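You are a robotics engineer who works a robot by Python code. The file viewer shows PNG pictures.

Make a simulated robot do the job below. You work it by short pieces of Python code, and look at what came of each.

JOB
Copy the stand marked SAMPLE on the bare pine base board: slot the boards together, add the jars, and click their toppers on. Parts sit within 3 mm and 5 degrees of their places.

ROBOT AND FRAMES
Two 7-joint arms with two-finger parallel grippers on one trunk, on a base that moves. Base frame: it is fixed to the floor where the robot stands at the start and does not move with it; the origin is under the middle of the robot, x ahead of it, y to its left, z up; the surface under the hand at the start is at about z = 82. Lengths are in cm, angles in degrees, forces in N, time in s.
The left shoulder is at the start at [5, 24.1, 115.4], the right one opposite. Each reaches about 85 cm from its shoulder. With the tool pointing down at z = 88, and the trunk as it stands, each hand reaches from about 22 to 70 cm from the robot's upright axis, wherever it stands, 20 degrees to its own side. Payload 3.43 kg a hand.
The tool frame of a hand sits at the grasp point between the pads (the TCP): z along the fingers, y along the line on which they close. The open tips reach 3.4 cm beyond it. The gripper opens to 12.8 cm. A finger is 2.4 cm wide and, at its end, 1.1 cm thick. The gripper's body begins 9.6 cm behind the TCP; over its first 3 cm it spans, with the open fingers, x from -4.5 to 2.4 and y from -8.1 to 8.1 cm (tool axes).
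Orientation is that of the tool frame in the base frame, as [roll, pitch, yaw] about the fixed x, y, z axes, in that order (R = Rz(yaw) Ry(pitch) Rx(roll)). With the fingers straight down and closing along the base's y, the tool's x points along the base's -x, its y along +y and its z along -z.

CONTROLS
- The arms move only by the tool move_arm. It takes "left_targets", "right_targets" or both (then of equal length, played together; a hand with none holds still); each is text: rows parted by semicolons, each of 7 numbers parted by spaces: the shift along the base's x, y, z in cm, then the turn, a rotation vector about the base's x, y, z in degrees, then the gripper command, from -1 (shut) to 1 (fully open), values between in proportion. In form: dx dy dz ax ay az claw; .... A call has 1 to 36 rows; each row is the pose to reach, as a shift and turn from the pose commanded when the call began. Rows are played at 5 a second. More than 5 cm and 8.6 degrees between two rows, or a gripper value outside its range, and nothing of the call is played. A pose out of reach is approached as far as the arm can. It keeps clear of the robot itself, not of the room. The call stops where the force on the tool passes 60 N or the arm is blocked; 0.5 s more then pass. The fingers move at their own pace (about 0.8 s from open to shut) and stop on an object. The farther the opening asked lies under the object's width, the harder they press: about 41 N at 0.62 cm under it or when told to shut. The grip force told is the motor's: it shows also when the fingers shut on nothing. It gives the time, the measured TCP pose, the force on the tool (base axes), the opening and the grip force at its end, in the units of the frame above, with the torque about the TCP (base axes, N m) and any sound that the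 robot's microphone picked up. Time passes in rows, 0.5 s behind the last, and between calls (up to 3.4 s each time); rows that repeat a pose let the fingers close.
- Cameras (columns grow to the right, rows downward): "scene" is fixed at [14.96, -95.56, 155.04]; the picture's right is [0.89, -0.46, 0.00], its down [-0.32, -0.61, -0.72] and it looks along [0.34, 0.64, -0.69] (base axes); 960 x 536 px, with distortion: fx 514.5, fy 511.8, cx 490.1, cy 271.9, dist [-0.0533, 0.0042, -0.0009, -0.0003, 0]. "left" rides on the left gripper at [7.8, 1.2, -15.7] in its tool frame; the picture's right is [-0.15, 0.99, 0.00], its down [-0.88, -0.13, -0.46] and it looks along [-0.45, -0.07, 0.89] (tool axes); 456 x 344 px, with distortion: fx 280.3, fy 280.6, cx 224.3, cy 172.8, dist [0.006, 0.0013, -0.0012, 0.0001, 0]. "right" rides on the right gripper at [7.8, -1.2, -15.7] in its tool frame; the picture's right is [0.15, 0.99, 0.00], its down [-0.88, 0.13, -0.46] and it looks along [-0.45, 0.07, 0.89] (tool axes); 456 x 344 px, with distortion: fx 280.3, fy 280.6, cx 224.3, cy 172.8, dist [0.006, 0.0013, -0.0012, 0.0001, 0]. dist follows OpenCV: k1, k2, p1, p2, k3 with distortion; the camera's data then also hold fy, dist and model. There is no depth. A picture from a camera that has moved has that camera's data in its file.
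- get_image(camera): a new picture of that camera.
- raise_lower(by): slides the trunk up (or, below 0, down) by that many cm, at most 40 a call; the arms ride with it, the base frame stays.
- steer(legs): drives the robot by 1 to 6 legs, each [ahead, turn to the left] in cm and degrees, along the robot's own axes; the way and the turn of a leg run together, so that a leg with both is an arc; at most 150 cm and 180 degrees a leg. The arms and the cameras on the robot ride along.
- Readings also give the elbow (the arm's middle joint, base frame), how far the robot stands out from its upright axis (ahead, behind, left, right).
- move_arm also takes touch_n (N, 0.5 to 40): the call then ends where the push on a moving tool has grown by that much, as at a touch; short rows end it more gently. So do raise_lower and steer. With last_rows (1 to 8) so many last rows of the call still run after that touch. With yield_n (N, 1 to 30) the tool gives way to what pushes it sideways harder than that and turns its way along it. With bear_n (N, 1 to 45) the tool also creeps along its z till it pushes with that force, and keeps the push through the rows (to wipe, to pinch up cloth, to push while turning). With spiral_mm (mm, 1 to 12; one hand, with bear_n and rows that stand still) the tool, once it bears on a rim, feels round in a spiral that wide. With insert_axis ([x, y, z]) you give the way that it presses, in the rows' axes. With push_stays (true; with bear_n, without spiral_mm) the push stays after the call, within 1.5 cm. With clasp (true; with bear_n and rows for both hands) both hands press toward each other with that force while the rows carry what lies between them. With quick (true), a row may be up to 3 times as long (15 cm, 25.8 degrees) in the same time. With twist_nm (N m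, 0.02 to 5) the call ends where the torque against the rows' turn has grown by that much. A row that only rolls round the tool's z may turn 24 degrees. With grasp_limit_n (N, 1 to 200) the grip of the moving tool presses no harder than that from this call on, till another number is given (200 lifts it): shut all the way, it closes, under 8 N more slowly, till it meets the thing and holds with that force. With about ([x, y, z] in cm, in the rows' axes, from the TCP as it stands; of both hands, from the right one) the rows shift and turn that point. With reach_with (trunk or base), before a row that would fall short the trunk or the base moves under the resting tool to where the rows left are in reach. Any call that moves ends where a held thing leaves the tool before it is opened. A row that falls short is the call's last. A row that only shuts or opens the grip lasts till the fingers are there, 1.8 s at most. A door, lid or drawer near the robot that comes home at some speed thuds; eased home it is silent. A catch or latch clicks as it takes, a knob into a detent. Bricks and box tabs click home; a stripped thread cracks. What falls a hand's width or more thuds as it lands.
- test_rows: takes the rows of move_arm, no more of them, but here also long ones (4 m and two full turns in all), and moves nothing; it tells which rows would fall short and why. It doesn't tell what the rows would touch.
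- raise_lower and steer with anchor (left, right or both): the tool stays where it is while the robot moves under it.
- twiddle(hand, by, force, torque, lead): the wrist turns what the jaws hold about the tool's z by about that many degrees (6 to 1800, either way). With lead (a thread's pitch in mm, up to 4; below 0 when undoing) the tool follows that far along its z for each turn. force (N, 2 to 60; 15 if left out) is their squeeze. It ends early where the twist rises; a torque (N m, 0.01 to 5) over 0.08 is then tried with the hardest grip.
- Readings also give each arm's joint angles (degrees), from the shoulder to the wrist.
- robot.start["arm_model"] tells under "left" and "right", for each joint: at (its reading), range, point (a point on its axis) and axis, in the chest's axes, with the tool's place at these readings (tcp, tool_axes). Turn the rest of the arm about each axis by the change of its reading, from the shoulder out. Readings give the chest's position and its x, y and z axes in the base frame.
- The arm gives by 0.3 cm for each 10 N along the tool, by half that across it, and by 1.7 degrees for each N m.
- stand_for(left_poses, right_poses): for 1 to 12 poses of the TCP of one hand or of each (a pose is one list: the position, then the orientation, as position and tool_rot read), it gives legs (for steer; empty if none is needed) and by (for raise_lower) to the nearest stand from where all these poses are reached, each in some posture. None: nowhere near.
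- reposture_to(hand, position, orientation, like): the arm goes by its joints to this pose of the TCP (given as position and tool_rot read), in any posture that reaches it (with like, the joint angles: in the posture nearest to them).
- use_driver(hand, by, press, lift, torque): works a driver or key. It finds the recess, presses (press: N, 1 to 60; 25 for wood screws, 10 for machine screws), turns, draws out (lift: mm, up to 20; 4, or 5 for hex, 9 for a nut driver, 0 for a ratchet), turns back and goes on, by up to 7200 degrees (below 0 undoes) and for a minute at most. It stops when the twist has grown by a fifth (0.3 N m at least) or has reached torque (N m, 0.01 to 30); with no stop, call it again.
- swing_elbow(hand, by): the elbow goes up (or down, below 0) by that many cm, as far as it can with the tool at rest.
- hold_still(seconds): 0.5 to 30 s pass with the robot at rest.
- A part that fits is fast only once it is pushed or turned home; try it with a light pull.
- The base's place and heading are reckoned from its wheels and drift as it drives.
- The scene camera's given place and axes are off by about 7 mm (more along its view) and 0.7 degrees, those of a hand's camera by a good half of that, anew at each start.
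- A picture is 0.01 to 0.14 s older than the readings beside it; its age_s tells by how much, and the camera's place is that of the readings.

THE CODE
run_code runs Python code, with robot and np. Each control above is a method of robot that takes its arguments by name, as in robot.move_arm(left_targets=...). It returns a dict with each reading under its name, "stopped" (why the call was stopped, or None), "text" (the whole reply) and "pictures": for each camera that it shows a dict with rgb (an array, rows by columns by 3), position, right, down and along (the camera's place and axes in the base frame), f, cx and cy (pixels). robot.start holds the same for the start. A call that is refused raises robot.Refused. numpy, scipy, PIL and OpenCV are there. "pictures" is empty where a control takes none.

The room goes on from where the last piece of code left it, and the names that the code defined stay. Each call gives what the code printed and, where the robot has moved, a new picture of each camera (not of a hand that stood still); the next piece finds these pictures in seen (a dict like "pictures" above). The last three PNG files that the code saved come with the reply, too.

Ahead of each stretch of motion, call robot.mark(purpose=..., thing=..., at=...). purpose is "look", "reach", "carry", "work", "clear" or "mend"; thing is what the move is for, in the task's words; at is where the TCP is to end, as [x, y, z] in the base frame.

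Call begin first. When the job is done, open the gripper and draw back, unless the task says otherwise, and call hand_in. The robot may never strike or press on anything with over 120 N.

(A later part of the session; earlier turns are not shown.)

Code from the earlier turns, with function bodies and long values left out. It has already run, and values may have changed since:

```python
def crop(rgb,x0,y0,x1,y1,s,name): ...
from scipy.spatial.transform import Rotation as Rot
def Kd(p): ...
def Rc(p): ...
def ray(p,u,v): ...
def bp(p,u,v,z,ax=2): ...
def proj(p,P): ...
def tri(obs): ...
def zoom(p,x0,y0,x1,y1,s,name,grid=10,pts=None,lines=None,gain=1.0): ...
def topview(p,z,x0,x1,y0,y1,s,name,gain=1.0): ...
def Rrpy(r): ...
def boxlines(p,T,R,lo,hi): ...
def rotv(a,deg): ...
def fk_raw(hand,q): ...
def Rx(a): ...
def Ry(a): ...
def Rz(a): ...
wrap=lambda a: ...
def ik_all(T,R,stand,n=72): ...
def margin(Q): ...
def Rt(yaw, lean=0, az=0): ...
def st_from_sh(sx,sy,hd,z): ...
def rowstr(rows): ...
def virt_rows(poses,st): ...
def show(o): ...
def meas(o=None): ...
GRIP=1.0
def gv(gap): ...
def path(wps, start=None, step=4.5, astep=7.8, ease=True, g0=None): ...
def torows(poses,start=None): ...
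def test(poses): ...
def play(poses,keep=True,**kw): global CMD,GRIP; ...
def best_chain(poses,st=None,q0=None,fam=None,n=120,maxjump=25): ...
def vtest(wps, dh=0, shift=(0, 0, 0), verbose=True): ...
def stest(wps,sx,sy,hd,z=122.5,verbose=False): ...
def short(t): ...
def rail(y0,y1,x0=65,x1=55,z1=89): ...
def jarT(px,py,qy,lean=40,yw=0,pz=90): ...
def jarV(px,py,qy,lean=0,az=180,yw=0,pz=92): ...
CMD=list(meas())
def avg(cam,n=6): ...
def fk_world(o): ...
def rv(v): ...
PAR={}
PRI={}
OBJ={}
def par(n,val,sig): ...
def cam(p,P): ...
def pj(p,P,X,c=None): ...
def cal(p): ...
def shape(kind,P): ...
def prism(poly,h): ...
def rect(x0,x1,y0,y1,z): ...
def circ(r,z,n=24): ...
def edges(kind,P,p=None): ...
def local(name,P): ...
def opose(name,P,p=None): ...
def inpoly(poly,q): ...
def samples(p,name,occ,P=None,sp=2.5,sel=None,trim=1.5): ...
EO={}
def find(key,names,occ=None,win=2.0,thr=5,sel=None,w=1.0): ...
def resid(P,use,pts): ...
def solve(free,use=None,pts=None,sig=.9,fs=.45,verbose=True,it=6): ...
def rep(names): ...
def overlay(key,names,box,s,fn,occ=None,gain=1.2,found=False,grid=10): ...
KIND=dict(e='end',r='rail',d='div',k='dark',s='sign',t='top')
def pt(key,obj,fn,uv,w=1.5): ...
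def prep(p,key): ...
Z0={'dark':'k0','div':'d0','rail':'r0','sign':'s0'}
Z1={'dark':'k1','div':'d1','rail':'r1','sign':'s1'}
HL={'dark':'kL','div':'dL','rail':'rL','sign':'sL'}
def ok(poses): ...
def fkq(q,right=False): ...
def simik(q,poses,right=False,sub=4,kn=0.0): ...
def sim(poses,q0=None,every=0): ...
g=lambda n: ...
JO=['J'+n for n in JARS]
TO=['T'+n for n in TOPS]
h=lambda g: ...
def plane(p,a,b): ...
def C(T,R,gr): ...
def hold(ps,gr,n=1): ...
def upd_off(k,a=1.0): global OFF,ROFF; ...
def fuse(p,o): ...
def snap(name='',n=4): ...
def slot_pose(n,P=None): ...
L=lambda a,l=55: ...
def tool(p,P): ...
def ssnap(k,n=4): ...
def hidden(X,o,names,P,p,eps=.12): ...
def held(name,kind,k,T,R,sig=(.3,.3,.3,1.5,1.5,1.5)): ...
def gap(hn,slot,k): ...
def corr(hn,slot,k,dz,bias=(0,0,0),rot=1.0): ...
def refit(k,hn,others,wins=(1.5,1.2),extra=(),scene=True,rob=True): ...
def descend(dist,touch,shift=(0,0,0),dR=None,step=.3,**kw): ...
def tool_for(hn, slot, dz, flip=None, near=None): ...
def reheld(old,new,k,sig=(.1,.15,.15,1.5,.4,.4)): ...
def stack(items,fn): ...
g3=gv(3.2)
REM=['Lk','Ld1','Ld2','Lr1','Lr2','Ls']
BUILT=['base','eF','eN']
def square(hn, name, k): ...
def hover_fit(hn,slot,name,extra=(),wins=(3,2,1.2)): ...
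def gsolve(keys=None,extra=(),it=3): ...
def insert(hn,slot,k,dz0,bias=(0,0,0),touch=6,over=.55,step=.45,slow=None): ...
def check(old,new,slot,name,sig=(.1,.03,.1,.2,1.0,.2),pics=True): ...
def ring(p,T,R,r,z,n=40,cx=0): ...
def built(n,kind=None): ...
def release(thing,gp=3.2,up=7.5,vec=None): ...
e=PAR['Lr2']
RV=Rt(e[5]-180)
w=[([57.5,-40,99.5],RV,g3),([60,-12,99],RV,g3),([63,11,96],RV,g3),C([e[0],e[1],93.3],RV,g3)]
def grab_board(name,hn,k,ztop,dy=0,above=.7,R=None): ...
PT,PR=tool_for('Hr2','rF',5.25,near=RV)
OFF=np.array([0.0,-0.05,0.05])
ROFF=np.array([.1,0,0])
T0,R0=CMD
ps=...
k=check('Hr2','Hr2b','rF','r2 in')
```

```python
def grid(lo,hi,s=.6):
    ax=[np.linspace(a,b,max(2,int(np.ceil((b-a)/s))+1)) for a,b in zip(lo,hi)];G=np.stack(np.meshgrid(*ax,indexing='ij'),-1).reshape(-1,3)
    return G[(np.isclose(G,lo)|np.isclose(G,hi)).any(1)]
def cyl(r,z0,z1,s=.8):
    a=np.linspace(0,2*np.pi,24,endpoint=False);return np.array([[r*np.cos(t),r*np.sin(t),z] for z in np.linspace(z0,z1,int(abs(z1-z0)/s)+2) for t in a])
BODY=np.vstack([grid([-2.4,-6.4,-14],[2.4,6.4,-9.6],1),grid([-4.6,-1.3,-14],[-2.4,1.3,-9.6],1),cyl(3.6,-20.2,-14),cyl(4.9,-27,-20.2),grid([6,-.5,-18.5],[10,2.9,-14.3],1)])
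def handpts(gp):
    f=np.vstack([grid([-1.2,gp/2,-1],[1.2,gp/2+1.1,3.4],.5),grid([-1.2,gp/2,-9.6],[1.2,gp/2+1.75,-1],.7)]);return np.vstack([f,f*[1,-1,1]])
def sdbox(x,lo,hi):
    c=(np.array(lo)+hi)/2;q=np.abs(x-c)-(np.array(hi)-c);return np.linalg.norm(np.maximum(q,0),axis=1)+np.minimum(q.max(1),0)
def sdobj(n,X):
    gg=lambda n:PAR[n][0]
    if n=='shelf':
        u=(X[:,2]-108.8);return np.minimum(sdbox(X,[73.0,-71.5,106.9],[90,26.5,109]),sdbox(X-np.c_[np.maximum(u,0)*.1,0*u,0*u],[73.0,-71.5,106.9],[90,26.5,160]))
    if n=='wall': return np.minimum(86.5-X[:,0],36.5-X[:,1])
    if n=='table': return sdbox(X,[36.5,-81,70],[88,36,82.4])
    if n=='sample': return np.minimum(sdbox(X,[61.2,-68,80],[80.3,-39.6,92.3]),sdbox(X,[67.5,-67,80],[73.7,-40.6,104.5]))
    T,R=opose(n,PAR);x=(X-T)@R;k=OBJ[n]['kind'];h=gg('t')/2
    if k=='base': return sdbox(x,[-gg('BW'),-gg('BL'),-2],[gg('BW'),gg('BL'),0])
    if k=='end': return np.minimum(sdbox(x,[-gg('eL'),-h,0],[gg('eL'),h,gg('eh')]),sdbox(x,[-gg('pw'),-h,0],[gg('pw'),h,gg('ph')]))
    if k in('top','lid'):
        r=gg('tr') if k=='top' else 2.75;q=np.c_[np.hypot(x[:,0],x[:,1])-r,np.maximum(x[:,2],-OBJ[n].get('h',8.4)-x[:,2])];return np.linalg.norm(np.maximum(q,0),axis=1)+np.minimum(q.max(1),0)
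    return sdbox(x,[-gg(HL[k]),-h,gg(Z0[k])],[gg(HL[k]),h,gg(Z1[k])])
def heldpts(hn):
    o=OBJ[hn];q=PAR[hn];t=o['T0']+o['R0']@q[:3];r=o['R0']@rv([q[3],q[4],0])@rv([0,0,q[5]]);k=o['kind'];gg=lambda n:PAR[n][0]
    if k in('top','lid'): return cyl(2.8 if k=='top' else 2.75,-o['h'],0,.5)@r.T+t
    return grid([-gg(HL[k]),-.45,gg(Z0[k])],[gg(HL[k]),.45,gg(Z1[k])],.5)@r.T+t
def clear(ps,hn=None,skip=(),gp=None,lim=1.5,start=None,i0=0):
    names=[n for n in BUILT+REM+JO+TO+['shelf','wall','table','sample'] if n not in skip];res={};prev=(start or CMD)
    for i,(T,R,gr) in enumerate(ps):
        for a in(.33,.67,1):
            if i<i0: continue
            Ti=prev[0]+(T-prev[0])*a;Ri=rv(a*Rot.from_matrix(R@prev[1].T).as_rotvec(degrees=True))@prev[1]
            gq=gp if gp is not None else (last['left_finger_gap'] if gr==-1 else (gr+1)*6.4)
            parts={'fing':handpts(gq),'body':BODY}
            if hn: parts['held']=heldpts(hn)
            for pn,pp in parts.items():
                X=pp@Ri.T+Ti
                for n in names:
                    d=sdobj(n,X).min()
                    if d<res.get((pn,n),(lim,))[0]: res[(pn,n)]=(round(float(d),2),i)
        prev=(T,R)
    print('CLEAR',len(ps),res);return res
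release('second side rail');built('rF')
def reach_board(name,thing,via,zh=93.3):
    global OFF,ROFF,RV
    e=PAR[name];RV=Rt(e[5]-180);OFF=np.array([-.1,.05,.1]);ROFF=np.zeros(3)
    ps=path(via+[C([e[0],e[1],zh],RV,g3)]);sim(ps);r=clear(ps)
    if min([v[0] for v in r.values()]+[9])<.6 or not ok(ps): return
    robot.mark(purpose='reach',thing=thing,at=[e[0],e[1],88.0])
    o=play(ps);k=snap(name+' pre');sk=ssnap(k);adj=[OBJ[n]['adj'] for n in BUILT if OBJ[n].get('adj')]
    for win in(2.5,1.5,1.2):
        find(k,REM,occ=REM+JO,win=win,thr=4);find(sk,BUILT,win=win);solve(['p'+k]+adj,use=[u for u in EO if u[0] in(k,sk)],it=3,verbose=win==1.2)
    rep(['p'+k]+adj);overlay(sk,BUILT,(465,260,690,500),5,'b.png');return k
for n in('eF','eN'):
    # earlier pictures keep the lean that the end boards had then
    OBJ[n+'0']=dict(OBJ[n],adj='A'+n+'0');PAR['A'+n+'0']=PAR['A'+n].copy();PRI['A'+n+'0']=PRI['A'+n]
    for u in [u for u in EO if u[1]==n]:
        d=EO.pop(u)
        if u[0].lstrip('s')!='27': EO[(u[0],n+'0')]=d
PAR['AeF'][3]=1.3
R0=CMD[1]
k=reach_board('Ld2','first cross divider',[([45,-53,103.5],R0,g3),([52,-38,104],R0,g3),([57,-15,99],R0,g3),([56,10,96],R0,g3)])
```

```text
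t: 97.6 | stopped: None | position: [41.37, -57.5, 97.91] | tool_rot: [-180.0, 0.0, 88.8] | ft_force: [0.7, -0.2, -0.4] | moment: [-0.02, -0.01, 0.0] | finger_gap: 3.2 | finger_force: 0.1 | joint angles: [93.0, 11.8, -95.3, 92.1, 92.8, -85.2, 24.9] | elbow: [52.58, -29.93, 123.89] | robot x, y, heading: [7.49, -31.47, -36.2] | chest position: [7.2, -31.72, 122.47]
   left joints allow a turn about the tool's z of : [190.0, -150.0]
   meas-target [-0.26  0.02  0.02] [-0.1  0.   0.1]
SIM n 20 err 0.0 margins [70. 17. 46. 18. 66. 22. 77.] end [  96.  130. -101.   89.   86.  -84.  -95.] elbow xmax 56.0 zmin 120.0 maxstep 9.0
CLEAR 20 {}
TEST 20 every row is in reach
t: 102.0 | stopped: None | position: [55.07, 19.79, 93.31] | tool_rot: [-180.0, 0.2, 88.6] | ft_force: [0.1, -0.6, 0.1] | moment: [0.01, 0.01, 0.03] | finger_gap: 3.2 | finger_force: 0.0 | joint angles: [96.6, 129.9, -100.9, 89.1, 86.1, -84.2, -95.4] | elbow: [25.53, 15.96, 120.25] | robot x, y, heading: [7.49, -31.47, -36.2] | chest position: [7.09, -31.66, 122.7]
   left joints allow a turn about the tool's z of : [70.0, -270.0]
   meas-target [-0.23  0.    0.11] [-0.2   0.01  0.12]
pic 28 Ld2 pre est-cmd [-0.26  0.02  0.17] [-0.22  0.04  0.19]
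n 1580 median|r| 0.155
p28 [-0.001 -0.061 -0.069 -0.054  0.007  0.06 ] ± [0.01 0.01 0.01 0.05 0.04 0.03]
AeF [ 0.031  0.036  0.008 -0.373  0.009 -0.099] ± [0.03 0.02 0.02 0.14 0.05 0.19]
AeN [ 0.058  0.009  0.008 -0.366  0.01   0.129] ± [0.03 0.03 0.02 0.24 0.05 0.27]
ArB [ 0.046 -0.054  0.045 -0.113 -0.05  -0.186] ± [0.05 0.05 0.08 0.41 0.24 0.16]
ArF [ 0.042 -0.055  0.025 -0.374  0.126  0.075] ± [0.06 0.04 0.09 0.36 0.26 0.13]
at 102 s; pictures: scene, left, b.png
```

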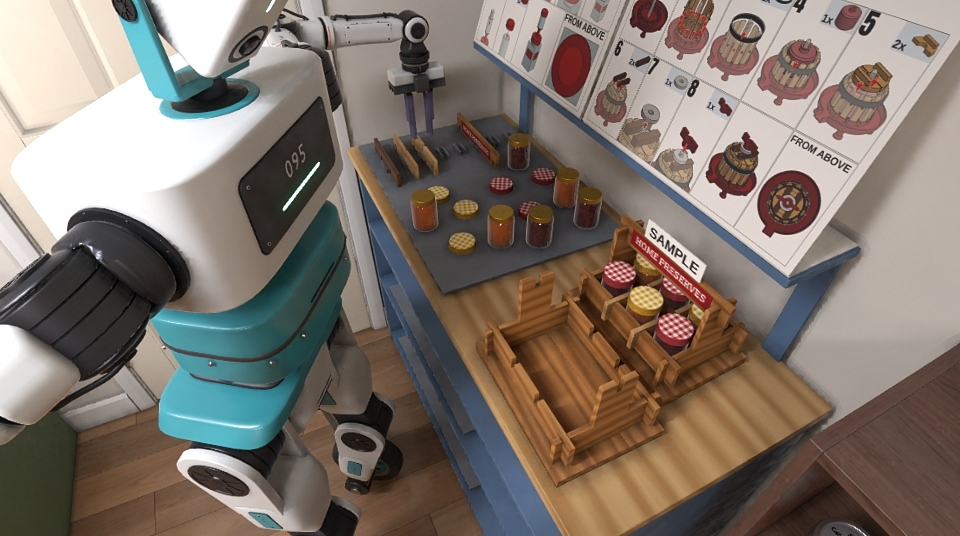

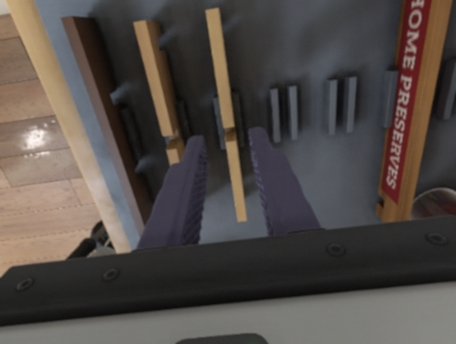

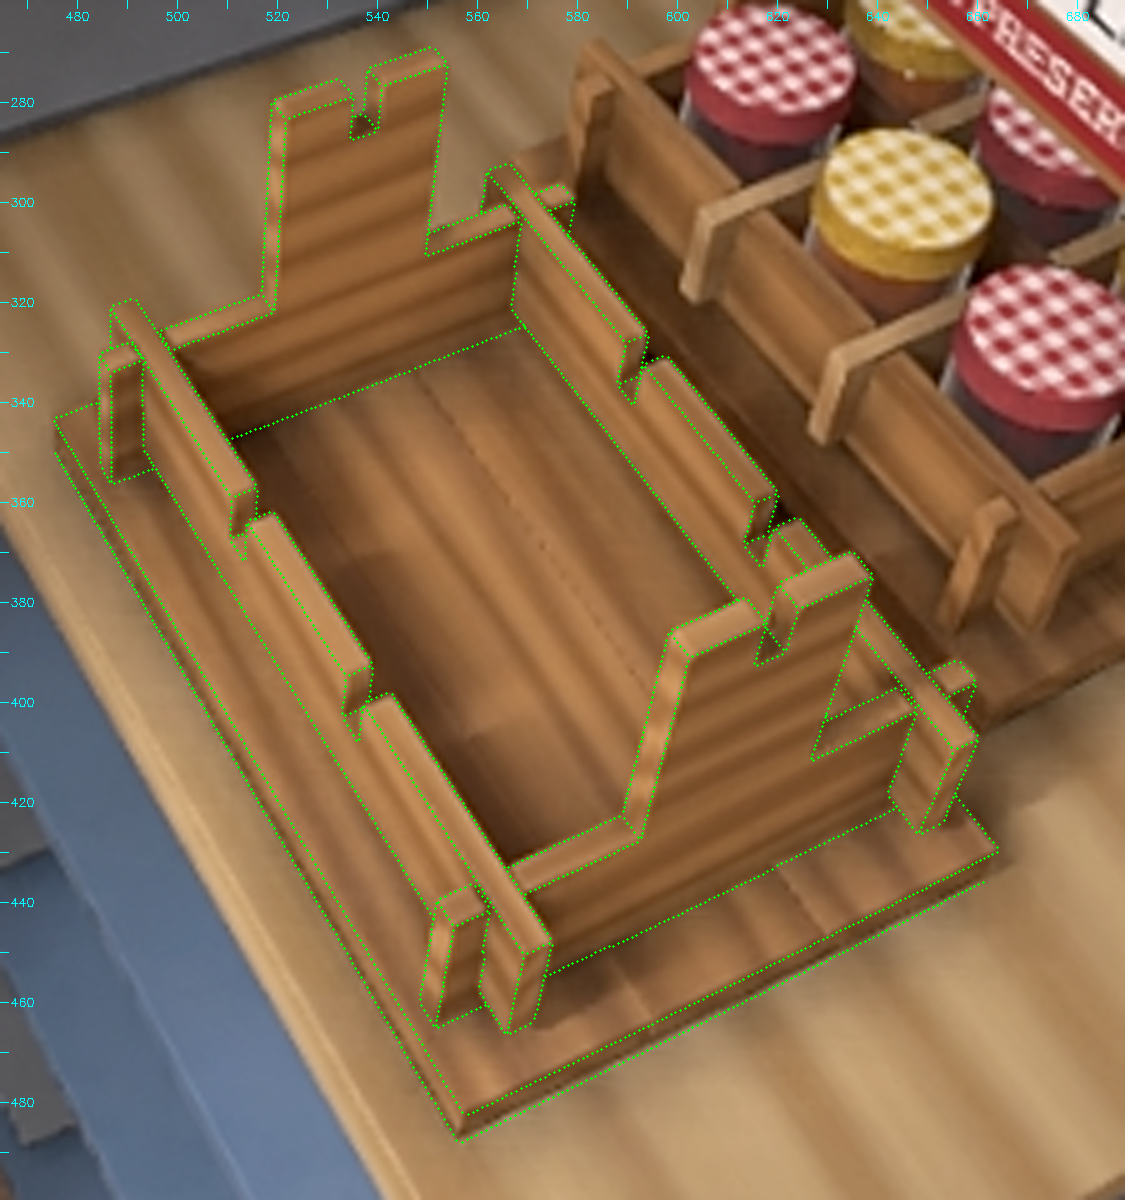

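```python
k=grab_board('Ld2','Hd2',k,PAR['d1'][0],above=.85)
def carry_board(hn,slot,thing,dz,near,via,bias=(.05,.05,0)):
    global PT,PR,OFF,ROFF
    PT,PR=tool_for(hn,slot,dz,near=near);print('PT',PT);T0,R0=CMD;OFF=np.array([0.0,0.0,0.15]);ROFF=np.zeros(3)
    ps=path([(T0+[0,0,2.0],R0,-1)],step=1.2,ease=False)
    ps+=path(via(T0,R0,PT,PR)+[(PT+[0,0,3],PR,-1),C(PT+bias,PR,-1)],start=ps[-1][:2]);sim(ps);r=clear(ps,hn,i0=2)
    if abs(last['left_finger_gap']-.8)>.15 or min([v[0] for v in r.values()]+[9])<.3 or not ok(ps): return
    robot.mark(purpose='carry',thing=thing,at=(PT-[0,0,dz]).tolist())
    o=play(ps);return hover_fit(hn,slot,thing+' hover')
viaD=lambda T0,R0,PT,PR:[(T0+[.5,0,7],R0,-1),([57,8,99],Rt(-85),-1),([58,-15,102],Rt(-55),-1),([53,-38,105.5],Rt(-18),-1),([PT[0]+.7,max(PT[1]+5,-52),105],PR,-1)]
k=carry_board('Hd2','dF','first cross divider',4.75,Rt(0),viaD)
```

```text
TEST 4 every row is in reach
t: 103.7 | stopped: None | position: [55.17, 19.88, 87.82] | tool_rot: [-179.9, 0.2, 88.1] | ft_force: [-0.3, -0.2, 0.0] | moment: [-0.01, 0.0, 0.01] | finger_gap: 0.81 | finger_force: 41.3 | joint angles: [100.0, 128.4, -111.2, 86.0, 84.8, -76.5, -96.3] | elbow: [26.45, 15.68, 118.52] | robot x, y, heading: [7.49, -31.47, -36.2] | chest position: [7.21, -31.64, 122.38]
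   left joints allow a turn about the tool's z of : [70.0, -270.0]
   meas-target [-0.26  0.01  0.02] [-0.42  0.14 -0.18]
pic 29 Ld2 gripped est-cmd [-0.26 -0.02  0.01] [-0.43  0.1  -0.08]
Hd2 [ 0.006  0.016  0.052  0.008 -0.092  0.139] ± [0.03 0.02 0.07 0.16 0.28 0.08]
p29 [ 0.085 -0.029 -0.034  0.008 -0.065  0.036] ± [0.01 0.01 0.02 0.05 0.05 0.04]
PT [ 48.658 -61.504  95.226]
SIM n 25 err 0.0 margins [71. 18. 38. 21. 66. 17. 68.] end [ 89.   8. -96.  72.  91. -84.  99.] elbow xmax 56.0 zmin 119.0 maxstep 14.0
CLEAR 25 {('held', 'rB'): (0.43, 24), ('held', 'rF'): (0.44, 24)}
TEST 25 every row is in reach
t: 109.2 | stopped: None | position: [48.31, -61.47, 95.06] | tool_rot: [180.0, 0.6, 178.5] | ft_force: [-0.4, -1.6, 0.9] | moment: [-0.01, 0.0, 0.0] | finger_gap: 0.81 | finger_force: 41.5 | joint angles: [89.0, 7.7, -95.2, 72.4, 90.1, -84.7, 99.4] | elbow: [51.25, -31.63, 121.2] | robot x, y, heading: [7.49, -31.47, -36.2] | chest position: [7.1, -31.62, 122.19]
   left joints allow a turn about the tool's z of : [270.0, -70.0]
   meas-target [-0.4  -0.02 -0.02] [-0.02 -0.3   0.02]
pic 30 first cross divider hover est-cmd [-0.39  0.09  0.05] [ 0.   -0.28  0.04]
n 1964 median|r| 0.23
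p30 [ 0.099 -0.044 -0.042 -0.103 -0.064 -0.008] ± [0.01 0.01 0.01 0.04 0.04 0.02]
Hd2 [ 0.003  0.011  0.113  0.041 -0.101  0.138] ± [0.03 0.02 0.03 0.15 0.23 0.06]
held-slot [-0.198  0.092  4.665] rot [-0.13 -0.34  0.03]
at 109 s; pictures: scene, left, a.png, b.png
```

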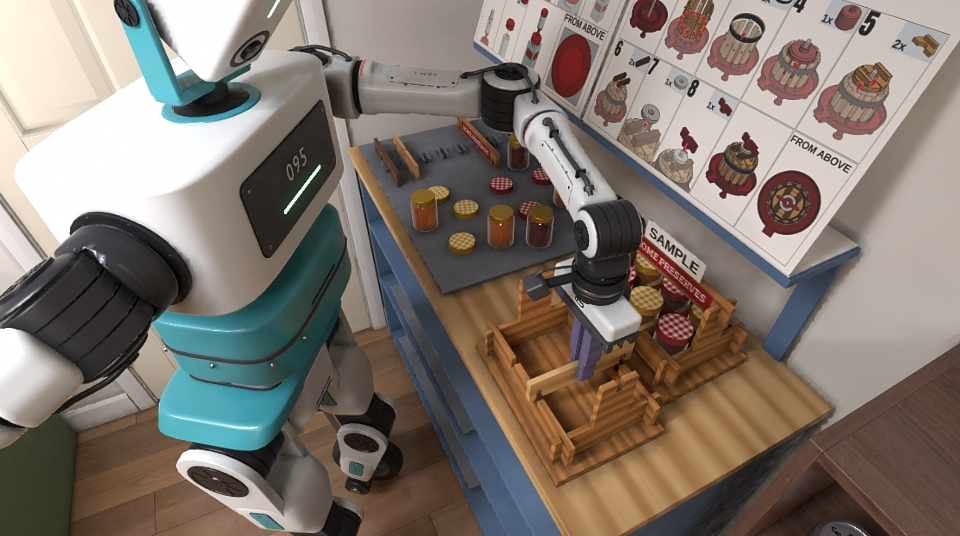

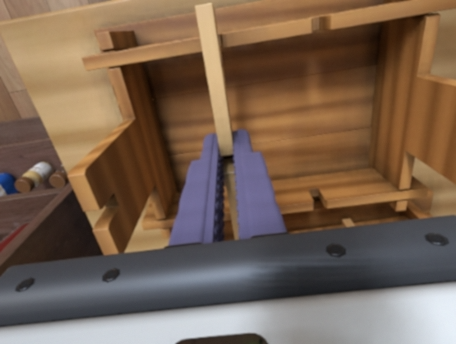

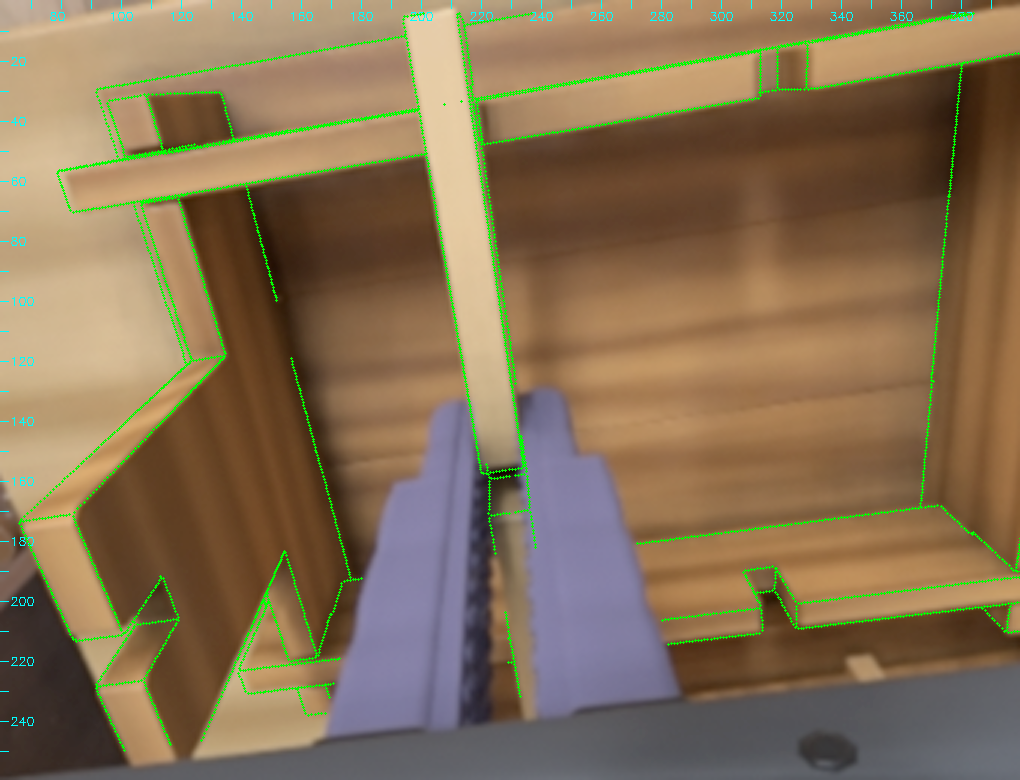

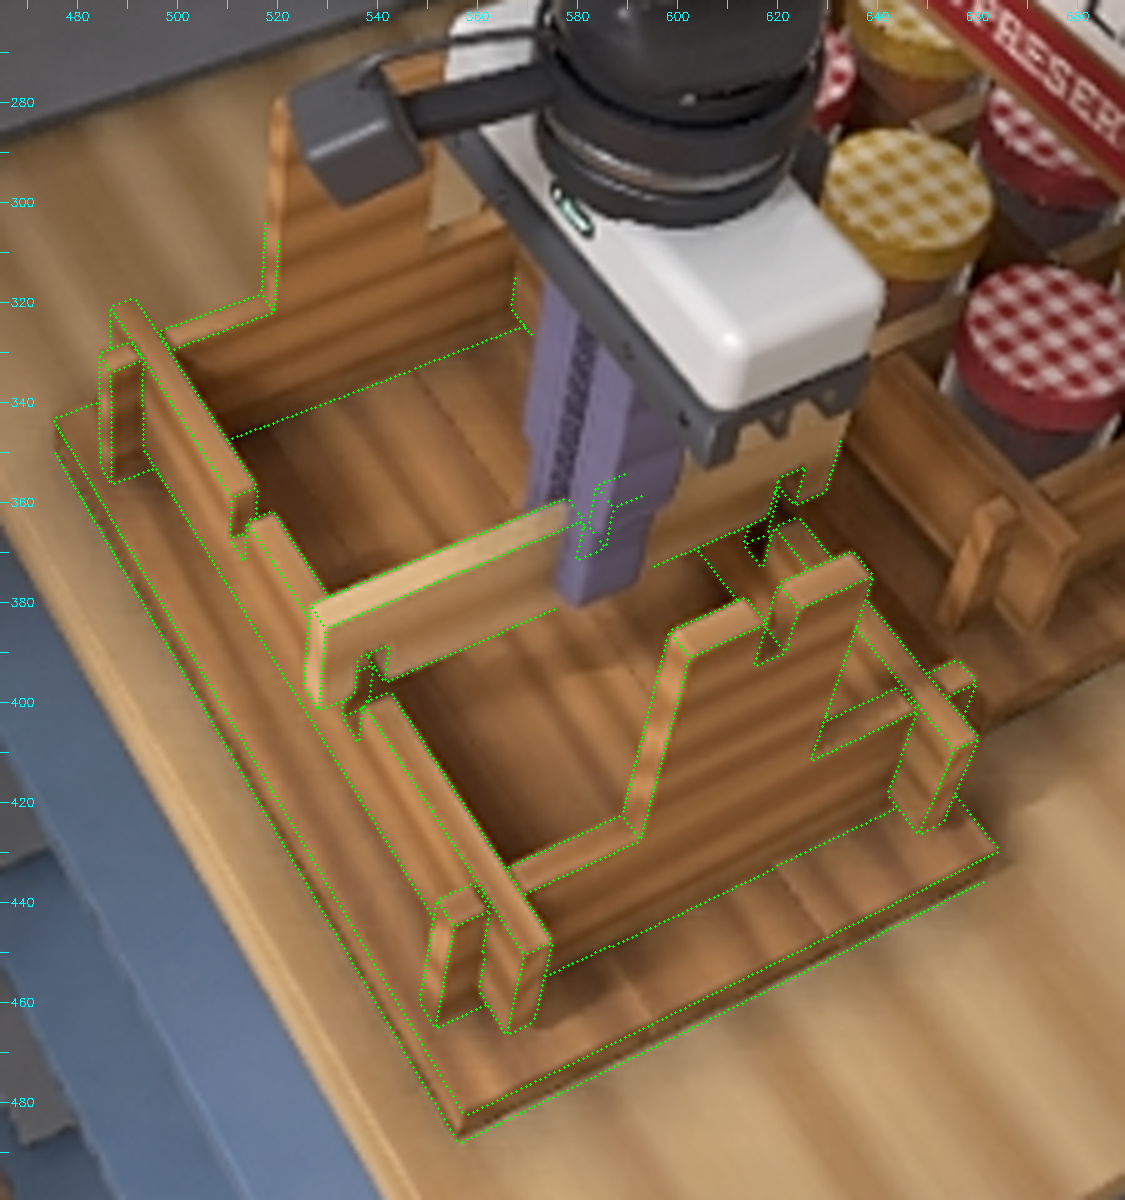

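```python
def regsolve(k,hn):
    gsolve(it=4);find(k,[hn]+BUILT,win=1.2);find('s'+k,[hn]+BUILT,win=1.2);gsolve(it=4);rep(['he','base','p'+k,hn]+[OBJ[n]['adj'] for n in BUILT if OBJ[n].get('adj')])
def mean_off(names,z):
    d=[]
    for n in names:
        T,R=opose(n,PAR);Ts,Rs=slot_pose(n);d.append(T+R[:,2]*z-Ts-Rs[:,2]*z)
    d=np.mean(d,0);d[2]=0;print('bias',d.round(3));return d
regsolve(k,'Hd2')
robot.mark(purpose='work',thing='first cross divider: into the rail slots',at=(PT-[0,0,4.75]).tolist())
o=insert('Hd2','dF',k,4.5,bias=mean_off(['rF','rB'],5));k=check('Hd2','Hd2b','dF','d2 in')
```

```text
global 386 params 29144 points, median 0.153
global 386 params 29165 points, median 0.153
he [-0.204 -0.291 -0.198 -0.005  0.324  0.095] ± [0.03 0.01 0.03 0.03 0.04 0.03]
base [ 48.715 -57.846  83.762  -0.002  -0.002  -1.429] ± [0.02 0.02 0.03 0.01 0.01 0.03]
p30 [ 0.069 -0.044  0.022 -0.049 -0.053 -0.02 ] ± [0.03 0.03 0.02 0.05 0.05 0.04]
Hd2 [-0.017  0.012  0.076  0.055 -0.064  0.112] ± [0.03 0.02 0.04 0.15 0.23 0.06]
AeF [ 0.044  0.042  0.032 -0.12   0.01  -0.082] ± [0.02 0.02 0.02 0.08 0.05 0.09]
AeN [ 0.087  0.034  0.016 -0.305  0.017  0.101] ± [0.02 0.02 0.02 0.19 0.05 0.11]
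ArB [ 0.053 -0.097 -0.042 -0.047 -0.066 -0.097] ± [0.02 0.03 0.04 0.21 0.16 0.1 ]
ArF [ 0.015 -0.067  0.015 -0.362  0.217  0.046] ± [0.03 0.02 0.05 0.12 0.19 0.05]
bias [0.065 0.039 0.   ]
held-slot [-0.194  0.063  4.653] rot [-0.09 -0.36  0.04]
t: 112.5 | stopped: stopped in row 13 (left hand): the force on the tool changed by as much as was asked; the commanded pose now lies on the row's line, as far along as the tool got | position: [48.77, -61.64, 90.41] | tool_rot: [179.6, 0.0, 178.6] | ft_force: [-2.1, 1.6, 0.9] | moment: [0.02, 0.02, -0.04] | finger_gap: 0.81 | finger_force: 41.0 | joint angles: [83.8, 6.4, -97.0, 68.3, 87.1, -80.9, 97.1] | elbow: [51.33, -32.1, 118.94] | robot x, y, heading: [7.49, -31.47, -36.2] | chest position: [7.07, -31.74, 122.43]
   left joints allow a turn about the tool's z of : [260.0, -70.0]
   stopped in row 13 (left hand) : the force on the tool changed by as much as was asked; the commanded pose now lies on the row's line, as far along as the tool got
   meas-target [-0.24 -0.15  0.54] [ 0.31 -0.08  0.16]
   sank 4.65
pic 31 d2 in est-cmd [-0.08  0.07 -0.05] [-0.04 -0.01 -0.07]
n 1465 median|r| 0.225
p31 [ 0.012  0.085  0.003 -0.149  0.063  0.061] ± [0.   0.01 0.01 0.05 0.04 0.02]
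Hd2b [-0.018 -0.003 -0.034  0.032  0.306  0.013] ± [0.05 0.02 0.04 0.16 0.48 0.09]
held-slot [ 0.064  0.019 -0.166] rot [0.12 0.01 0.15]
at 112 s; pictures: scene, left, b.png
```

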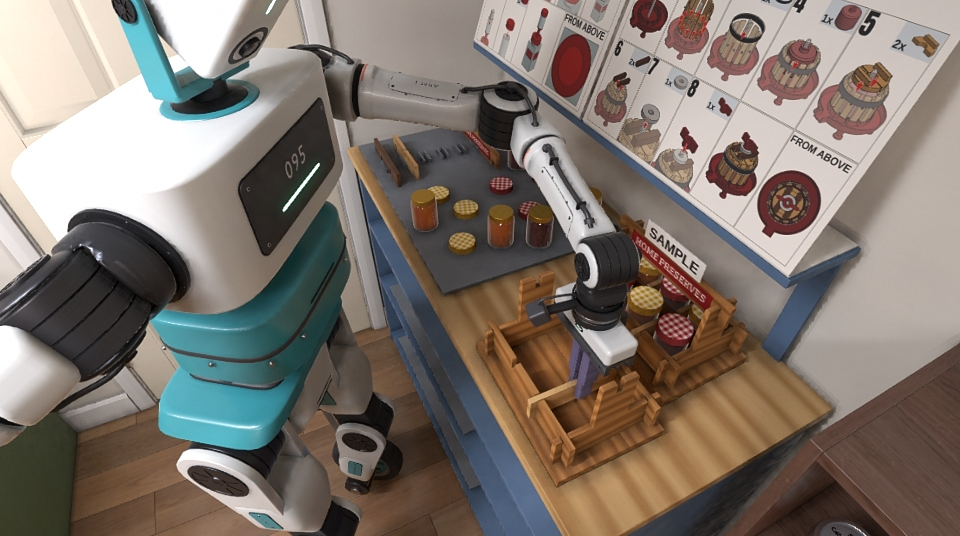

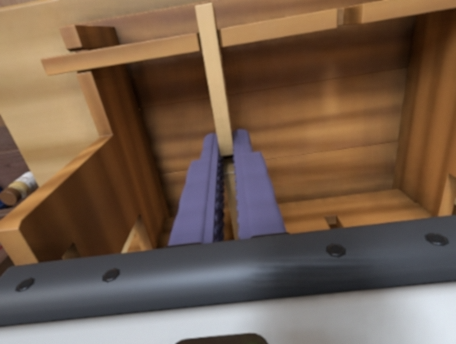

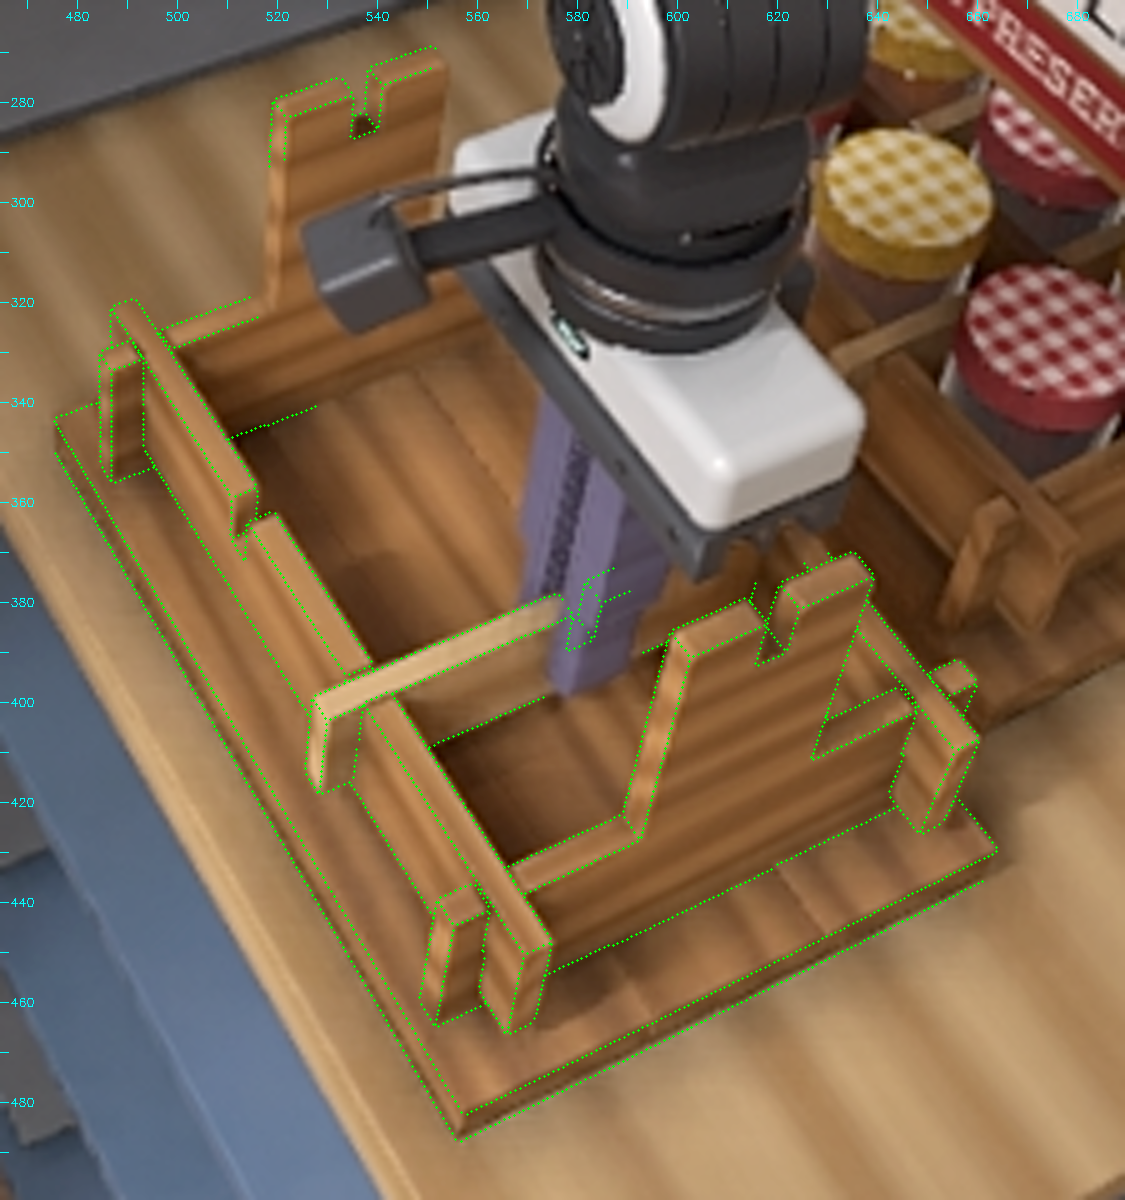

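```python
def drop(*keys):
    for u in [u for u in EO if u[0].lstrip('s') in keys]: EO.pop(u)
drop('31','27','23','13','14','17','18','19')
release('first cross divider');built('dF')
k=reach_board('Ld1','second cross divider',[([50,-55,103.5],Rt(-5),g3),([54,-38,104],Rt(-25),g3),([57,-15,99],Rt(-58),g3),([53,10,96],Rt(-88),g3)])
if k:
    k=grab_board('Ld1','Hd1',k,PAR['d1'][0],above=.85)
    viaD2=lambda T0,R0,PT,PR:[(T0+[1,0,7],R0,-1),([55,8,99],Rt(-85),-1),([58,-15,102],Rt(-55),-1),([53,-36,105.5],Rt(-18),-1),([PT[0]+.7,-49,105.5],PR,-1),(PT+[0,.3,7.5],PR,-1)]
    k=carry_board('Hd1','dN','second cross divider',4.75,Rt(0),viaD2,bias=(.25,.05,0))
```

```text
t: 114.1 | stopped: None | position: [49.03, -61.65, 97.74] | tool_rot: [179.7, 0.0, 178.6] | ft_force: [0.4, -0.1, -0.4] | moment: [-0.02, -0.02, -0.04] | finger_gap: 3.22 | finger_force: 0.1 | joint angles: [89.9, 7.5, -92.0, 70.5, 90.6, -88.3, 97.6] | elbow: [51.54, -31.88, 122.69] | robot x, y, heading: [7.49, -31.47, -36.2] | chest position: [7.1, -31.77, 122.43]
   left joints allow a turn about the tool's z of : [270.0, -70.0]
   meas-target [ 0.26 -0.01 -0.17] [-0.1  0.   0. ]
SIM n 21 err 0.0 margins [73.  8. 47. 18. 67. 20. 74.] end [  92.  139. -100.   97.   88.  -81.  -96.] elbow xmax 56.0 zmin 121.0 maxstep 14.0
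CLEAR 21 {}
TEST 21 every row is in reach
t: 118.8 | stopped: None | position: [50.17, 20.13, 93.08] | tool_rot: [-179.8, 0.4, 88.4] | ft_force: [0.8, 0.0, 0.4] | moment: [0.0, 0.03, 0.02] | finger_gap: 3.22 | finger_force: 0.1 | joint angles: [89.7, 137.7, -100.4, 96.2, 89.4, -79.7, -97.0] | elbow: [20.99, 15.56, 122.27] | robot x, y, heading: [7.49, -31.47, -36.2] | chest position: [7.2, -31.66, 122.33]
   left joints allow a turn about the tool's z of : [70.0, -270.0]
   meas-target [-0.04  0.21 -0.12] [-0.39  0.21 -0.07]
pic 32 Ld1 pre est-cmd [ 0.01  0.22 -0.19] [-0.37  0.2  -0.1 ]
n 1296 median|r| 0.172
p32 [ 0.021 -0.031 -0.001 -0.01  -0.027  0.023] ± [0.01 0.02 0.02 0.06 0.05 0.04]
AeF [ 0.047  0.029  0.008 -0.164  0.01  -0.094] ± [0.03 0.02 0.02 0.14 0.05 0.18]
AeN [ 0.066  0.006  0.007 -0.23   0.011  0.143] ± [0.03 0.03 0.02 0.24 0.05 0.27]
ArB [-0.031 -0.072  0.023  0.019 -0.108 -0.118] ± [0.05 0.05 0.08 0.43 0.24 0.16]
ArF [-0.002 -0.087  0.011 -0.197  0.057 -0.043] ± [0.06 0.04 0.09 0.36 0.26 0.13]
AdF [ 0.081 -0.06  -0.001  0.051  0.045  0.059] ± [0.05 0.05 0.08 0.42 0.26 0.18]
TEST 4 every row is in reach
t: 120.4 | stopped: None | position: [50.05, 20.07, 87.99] | tool_rot: [-180.0, -0.2, 88.3] | ft_force: [-0.6, 0.0, 0.5] | moment: [0.0, 0.01, 0.0] | finger_gap: 0.81 | finger_force: 40.6 | joint angles: [93.3, 136.6, -109.3, 95.1, 85.8, -73.2, -96.1] | elbow: [21.79, 15.28, 120.61] | robot x, y, heading: [7.49, -31.47, -36.2] | chest position: [7.21, -31.66, 122.31]
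   left joints allow a turn about the tool's z of : [70.0, -270.0]
   meas-target [-0.05  0.26 -0.12] [-0.11  0.13 -0.23]
pic 33 Ld1 gripped est-cmd [ 0.02  0.15 -0.07] [-0.12  0.09 -0.23]
Hd1 [ 0.028  0.016  0.049  0.001 -0.026  0.029] ± [0.04 0.02 0.07 0.16 0.28 0.08]
p33 [-0.01  -0.026  0.04   0.001  0.005  0.009] ± [0.02 0.04 0.05 0.06 0.06 0.05]
PT [ 48.866 -54.193  95.523]
SIM n 24 err 0.0 margins [76.  9. 40. 21. 67. 14. 67.] end [ 86.  22. -91.  91.  87. -87. 104.] elbow xmax 57.0 zmin 120.0 maxstep 15.0
CLEAR 24 {('held', 'rB'): (0.51, 23), ('held', 'rF'): (0.53, 23)}
TEST 24 every row is in reach
t: 125.7 | stopped: None | position: [48.85, -54.21, 95.43] | tool_rot: [-179.6, -0.1, 178.3] | ft_force: [-0.2, 0.8, 0.3] | moment: [0.05, 0.0, -0.01] | finger_gap: 0.82 | finger_force: 41.5 | joint angles: [85.3, 22.1, -90.0, 91.2, 85.7, -87.9, 103.6] | elbow: [54.78, -24.76, 120.13] | robot x, y, heading: [7.49, -31.47, -36.2] | chest position: [7.2, -31.66, 122.37]
   left joints allow a turn about the tool's z of : [270.0, -70.0]
   meas-target [-0.27 -0.07  0.06] [-0.4  -0.06 -0.24]
pic 34 second cross divider hover est-cmd [-0.23 -0.01 -0.01] [-0.41  0.01 -0.22]
n 2253 median|r| 0.15
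p34 [ 0.041 -0.069  0.078 -0.044 -0.017  0.051] ± [0.01 0.01 0.01 0.04 0.04 0.02]
Hd1 [ 0.022  0.015  0.045  0.033 -0.016  0.043] ± [0.03 0.02 0.03 0.15 0.24 0.06]
held-slot [ 0.062 -0.087  4.667] rot [-0.49 -0.02 -0.16]
at 126 s; pictures: scene, left, a.png, b.png
```

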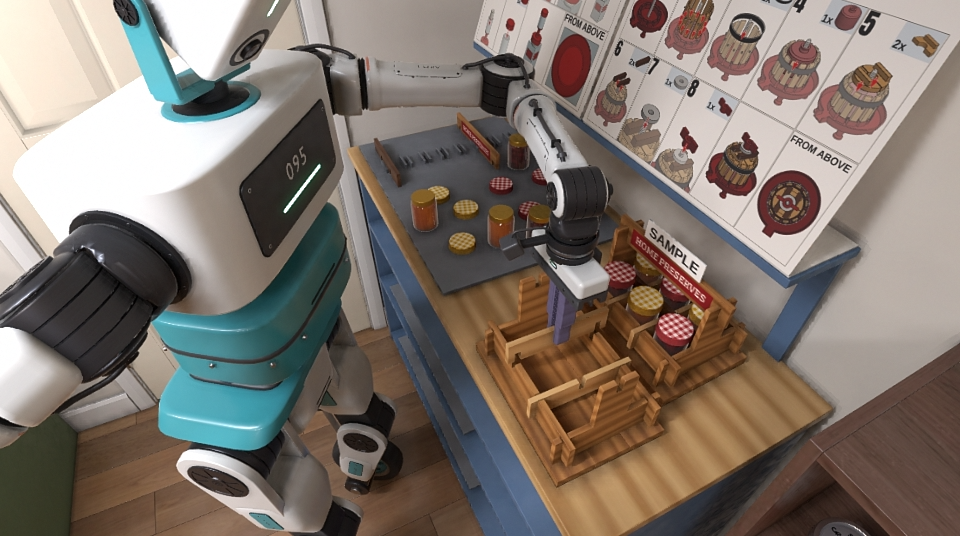

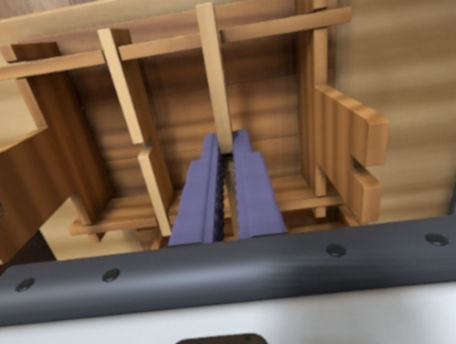

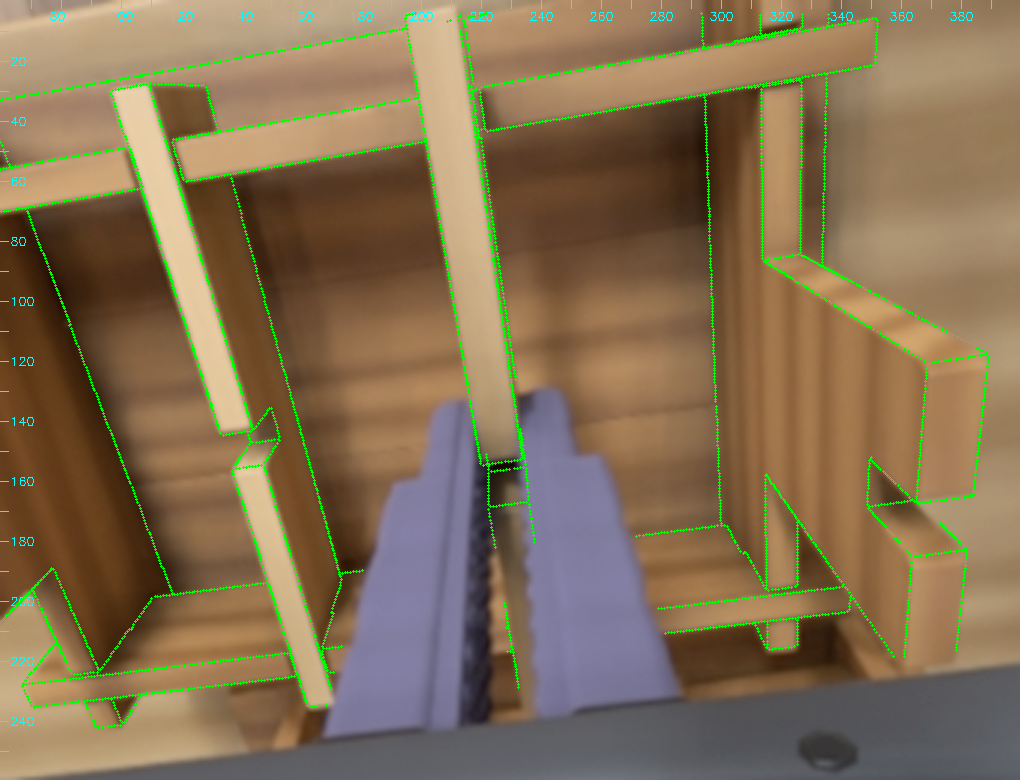

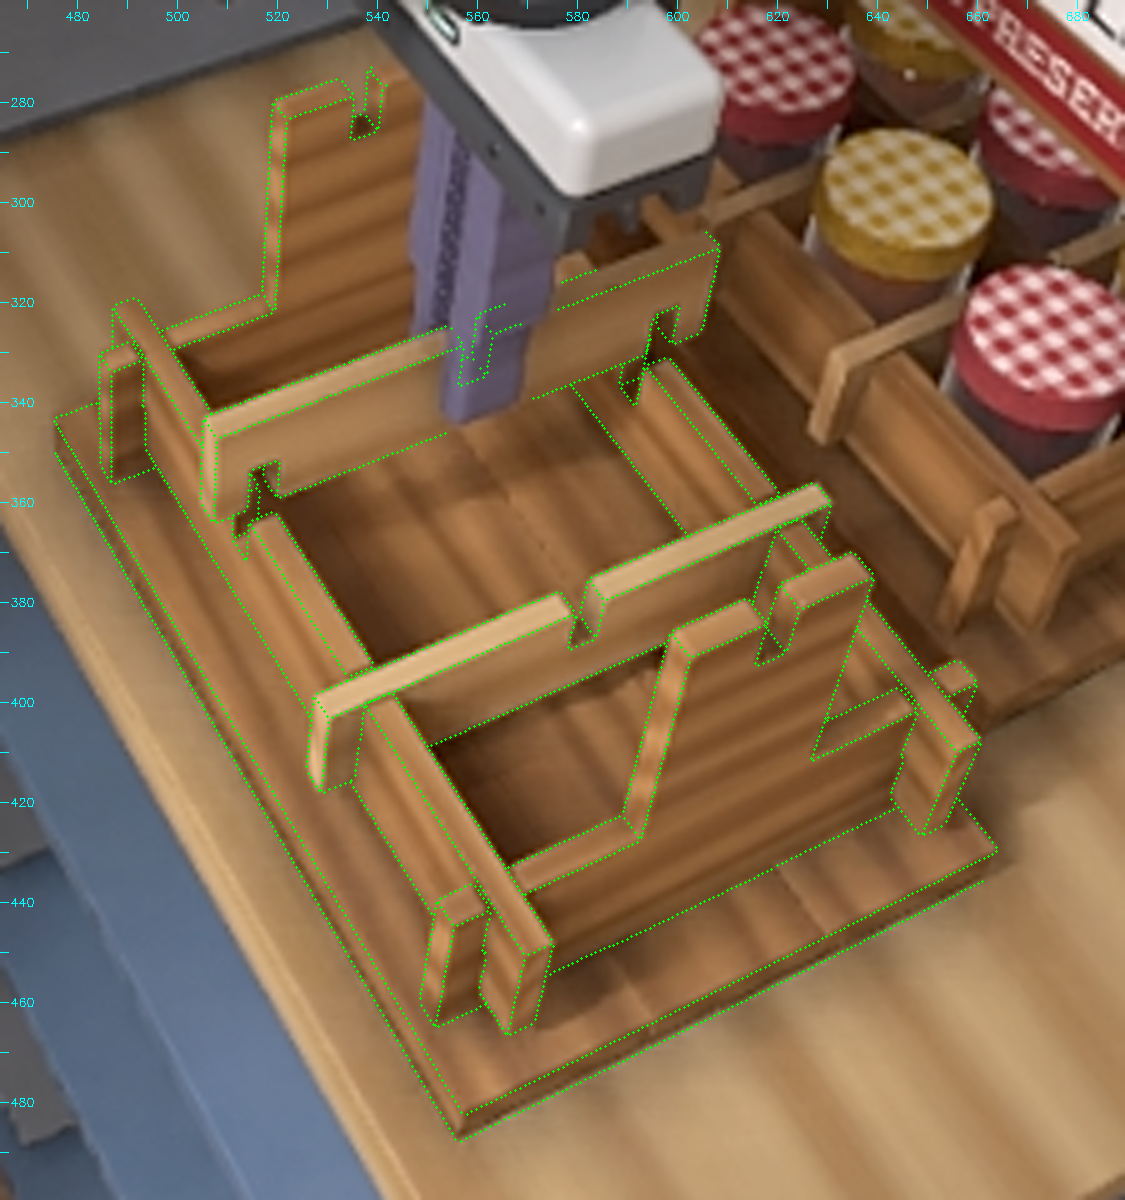

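```python
robot.mark(purpose='work',thing='second cross divider: into the rail slots',at=(PT-[0,0,4.75]).tolist())
o=insert('Hd1','dN',k,4.5,bias=mean_off(['rF','rB'],5));k=check('Hd1','Hd1b','dN','d1 in');drop(k)
```

```text
bias [ 0.071 -0.021  0.   ]
held-slot [ 0.062 -0.087  4.667] rot [-0.49 -0.02 -0.16]
t: 128.0 | stopped: stopped in row 9 (left hand): the force on the tool changed by as much as was asked; the commanded pose now lies on the row's line, as far along as the tool got | position: [49.06, -54.15, 92.71] | tool_rot: [-180.0, -0.2, 178.2] | ft_force: [-0.1, -0.2, 0.4] | moment: [0.02, 0.01, -0.02] | finger_gap: 0.82 | finger_force: 41.2 | joint angles: [82.6, 21.7, -91.2, 89.7, 83.4, -86.1, 102.6] | elbow: [54.64, -24.6, 118.4] | robot x, y, heading: [7.49, -31.47, -36.2] | chest position: [7.2, -31.66, 122.37]
   left joints allow a turn about the tool's z of : [270.0, -70.0]
   stopped in row 9 (left hand) : the force on the tool changed by as much as was asked; the commanded pose now lies on the row's line, as far along as the tool got
   meas-target [-0.07 -0.01  2.55] [-0.49  0.01 -0.5 ]
   sank 2.72
pic 35 d1 in est-cmd [ 0.08  0.04 -0.04] [0.07 0.01 0.01]
n 1997 median|r| 0.19
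p35 [ 0.01  -0.082  0.101 -0.087 -0.033  0.063] ± [0.   0.   0.01 0.04 0.04 0.02]
Hd1b [ 0.01  -0.004  0.011  0.047 -0.063 -0.006] ± [0.04 0.02 0.04 0.16 0.41 0.09]
held-slot [0.276 0.005 2.004] rot [-0.09  0.06 -0.27]
at 128 s; pictures: scene, left, b.png
```

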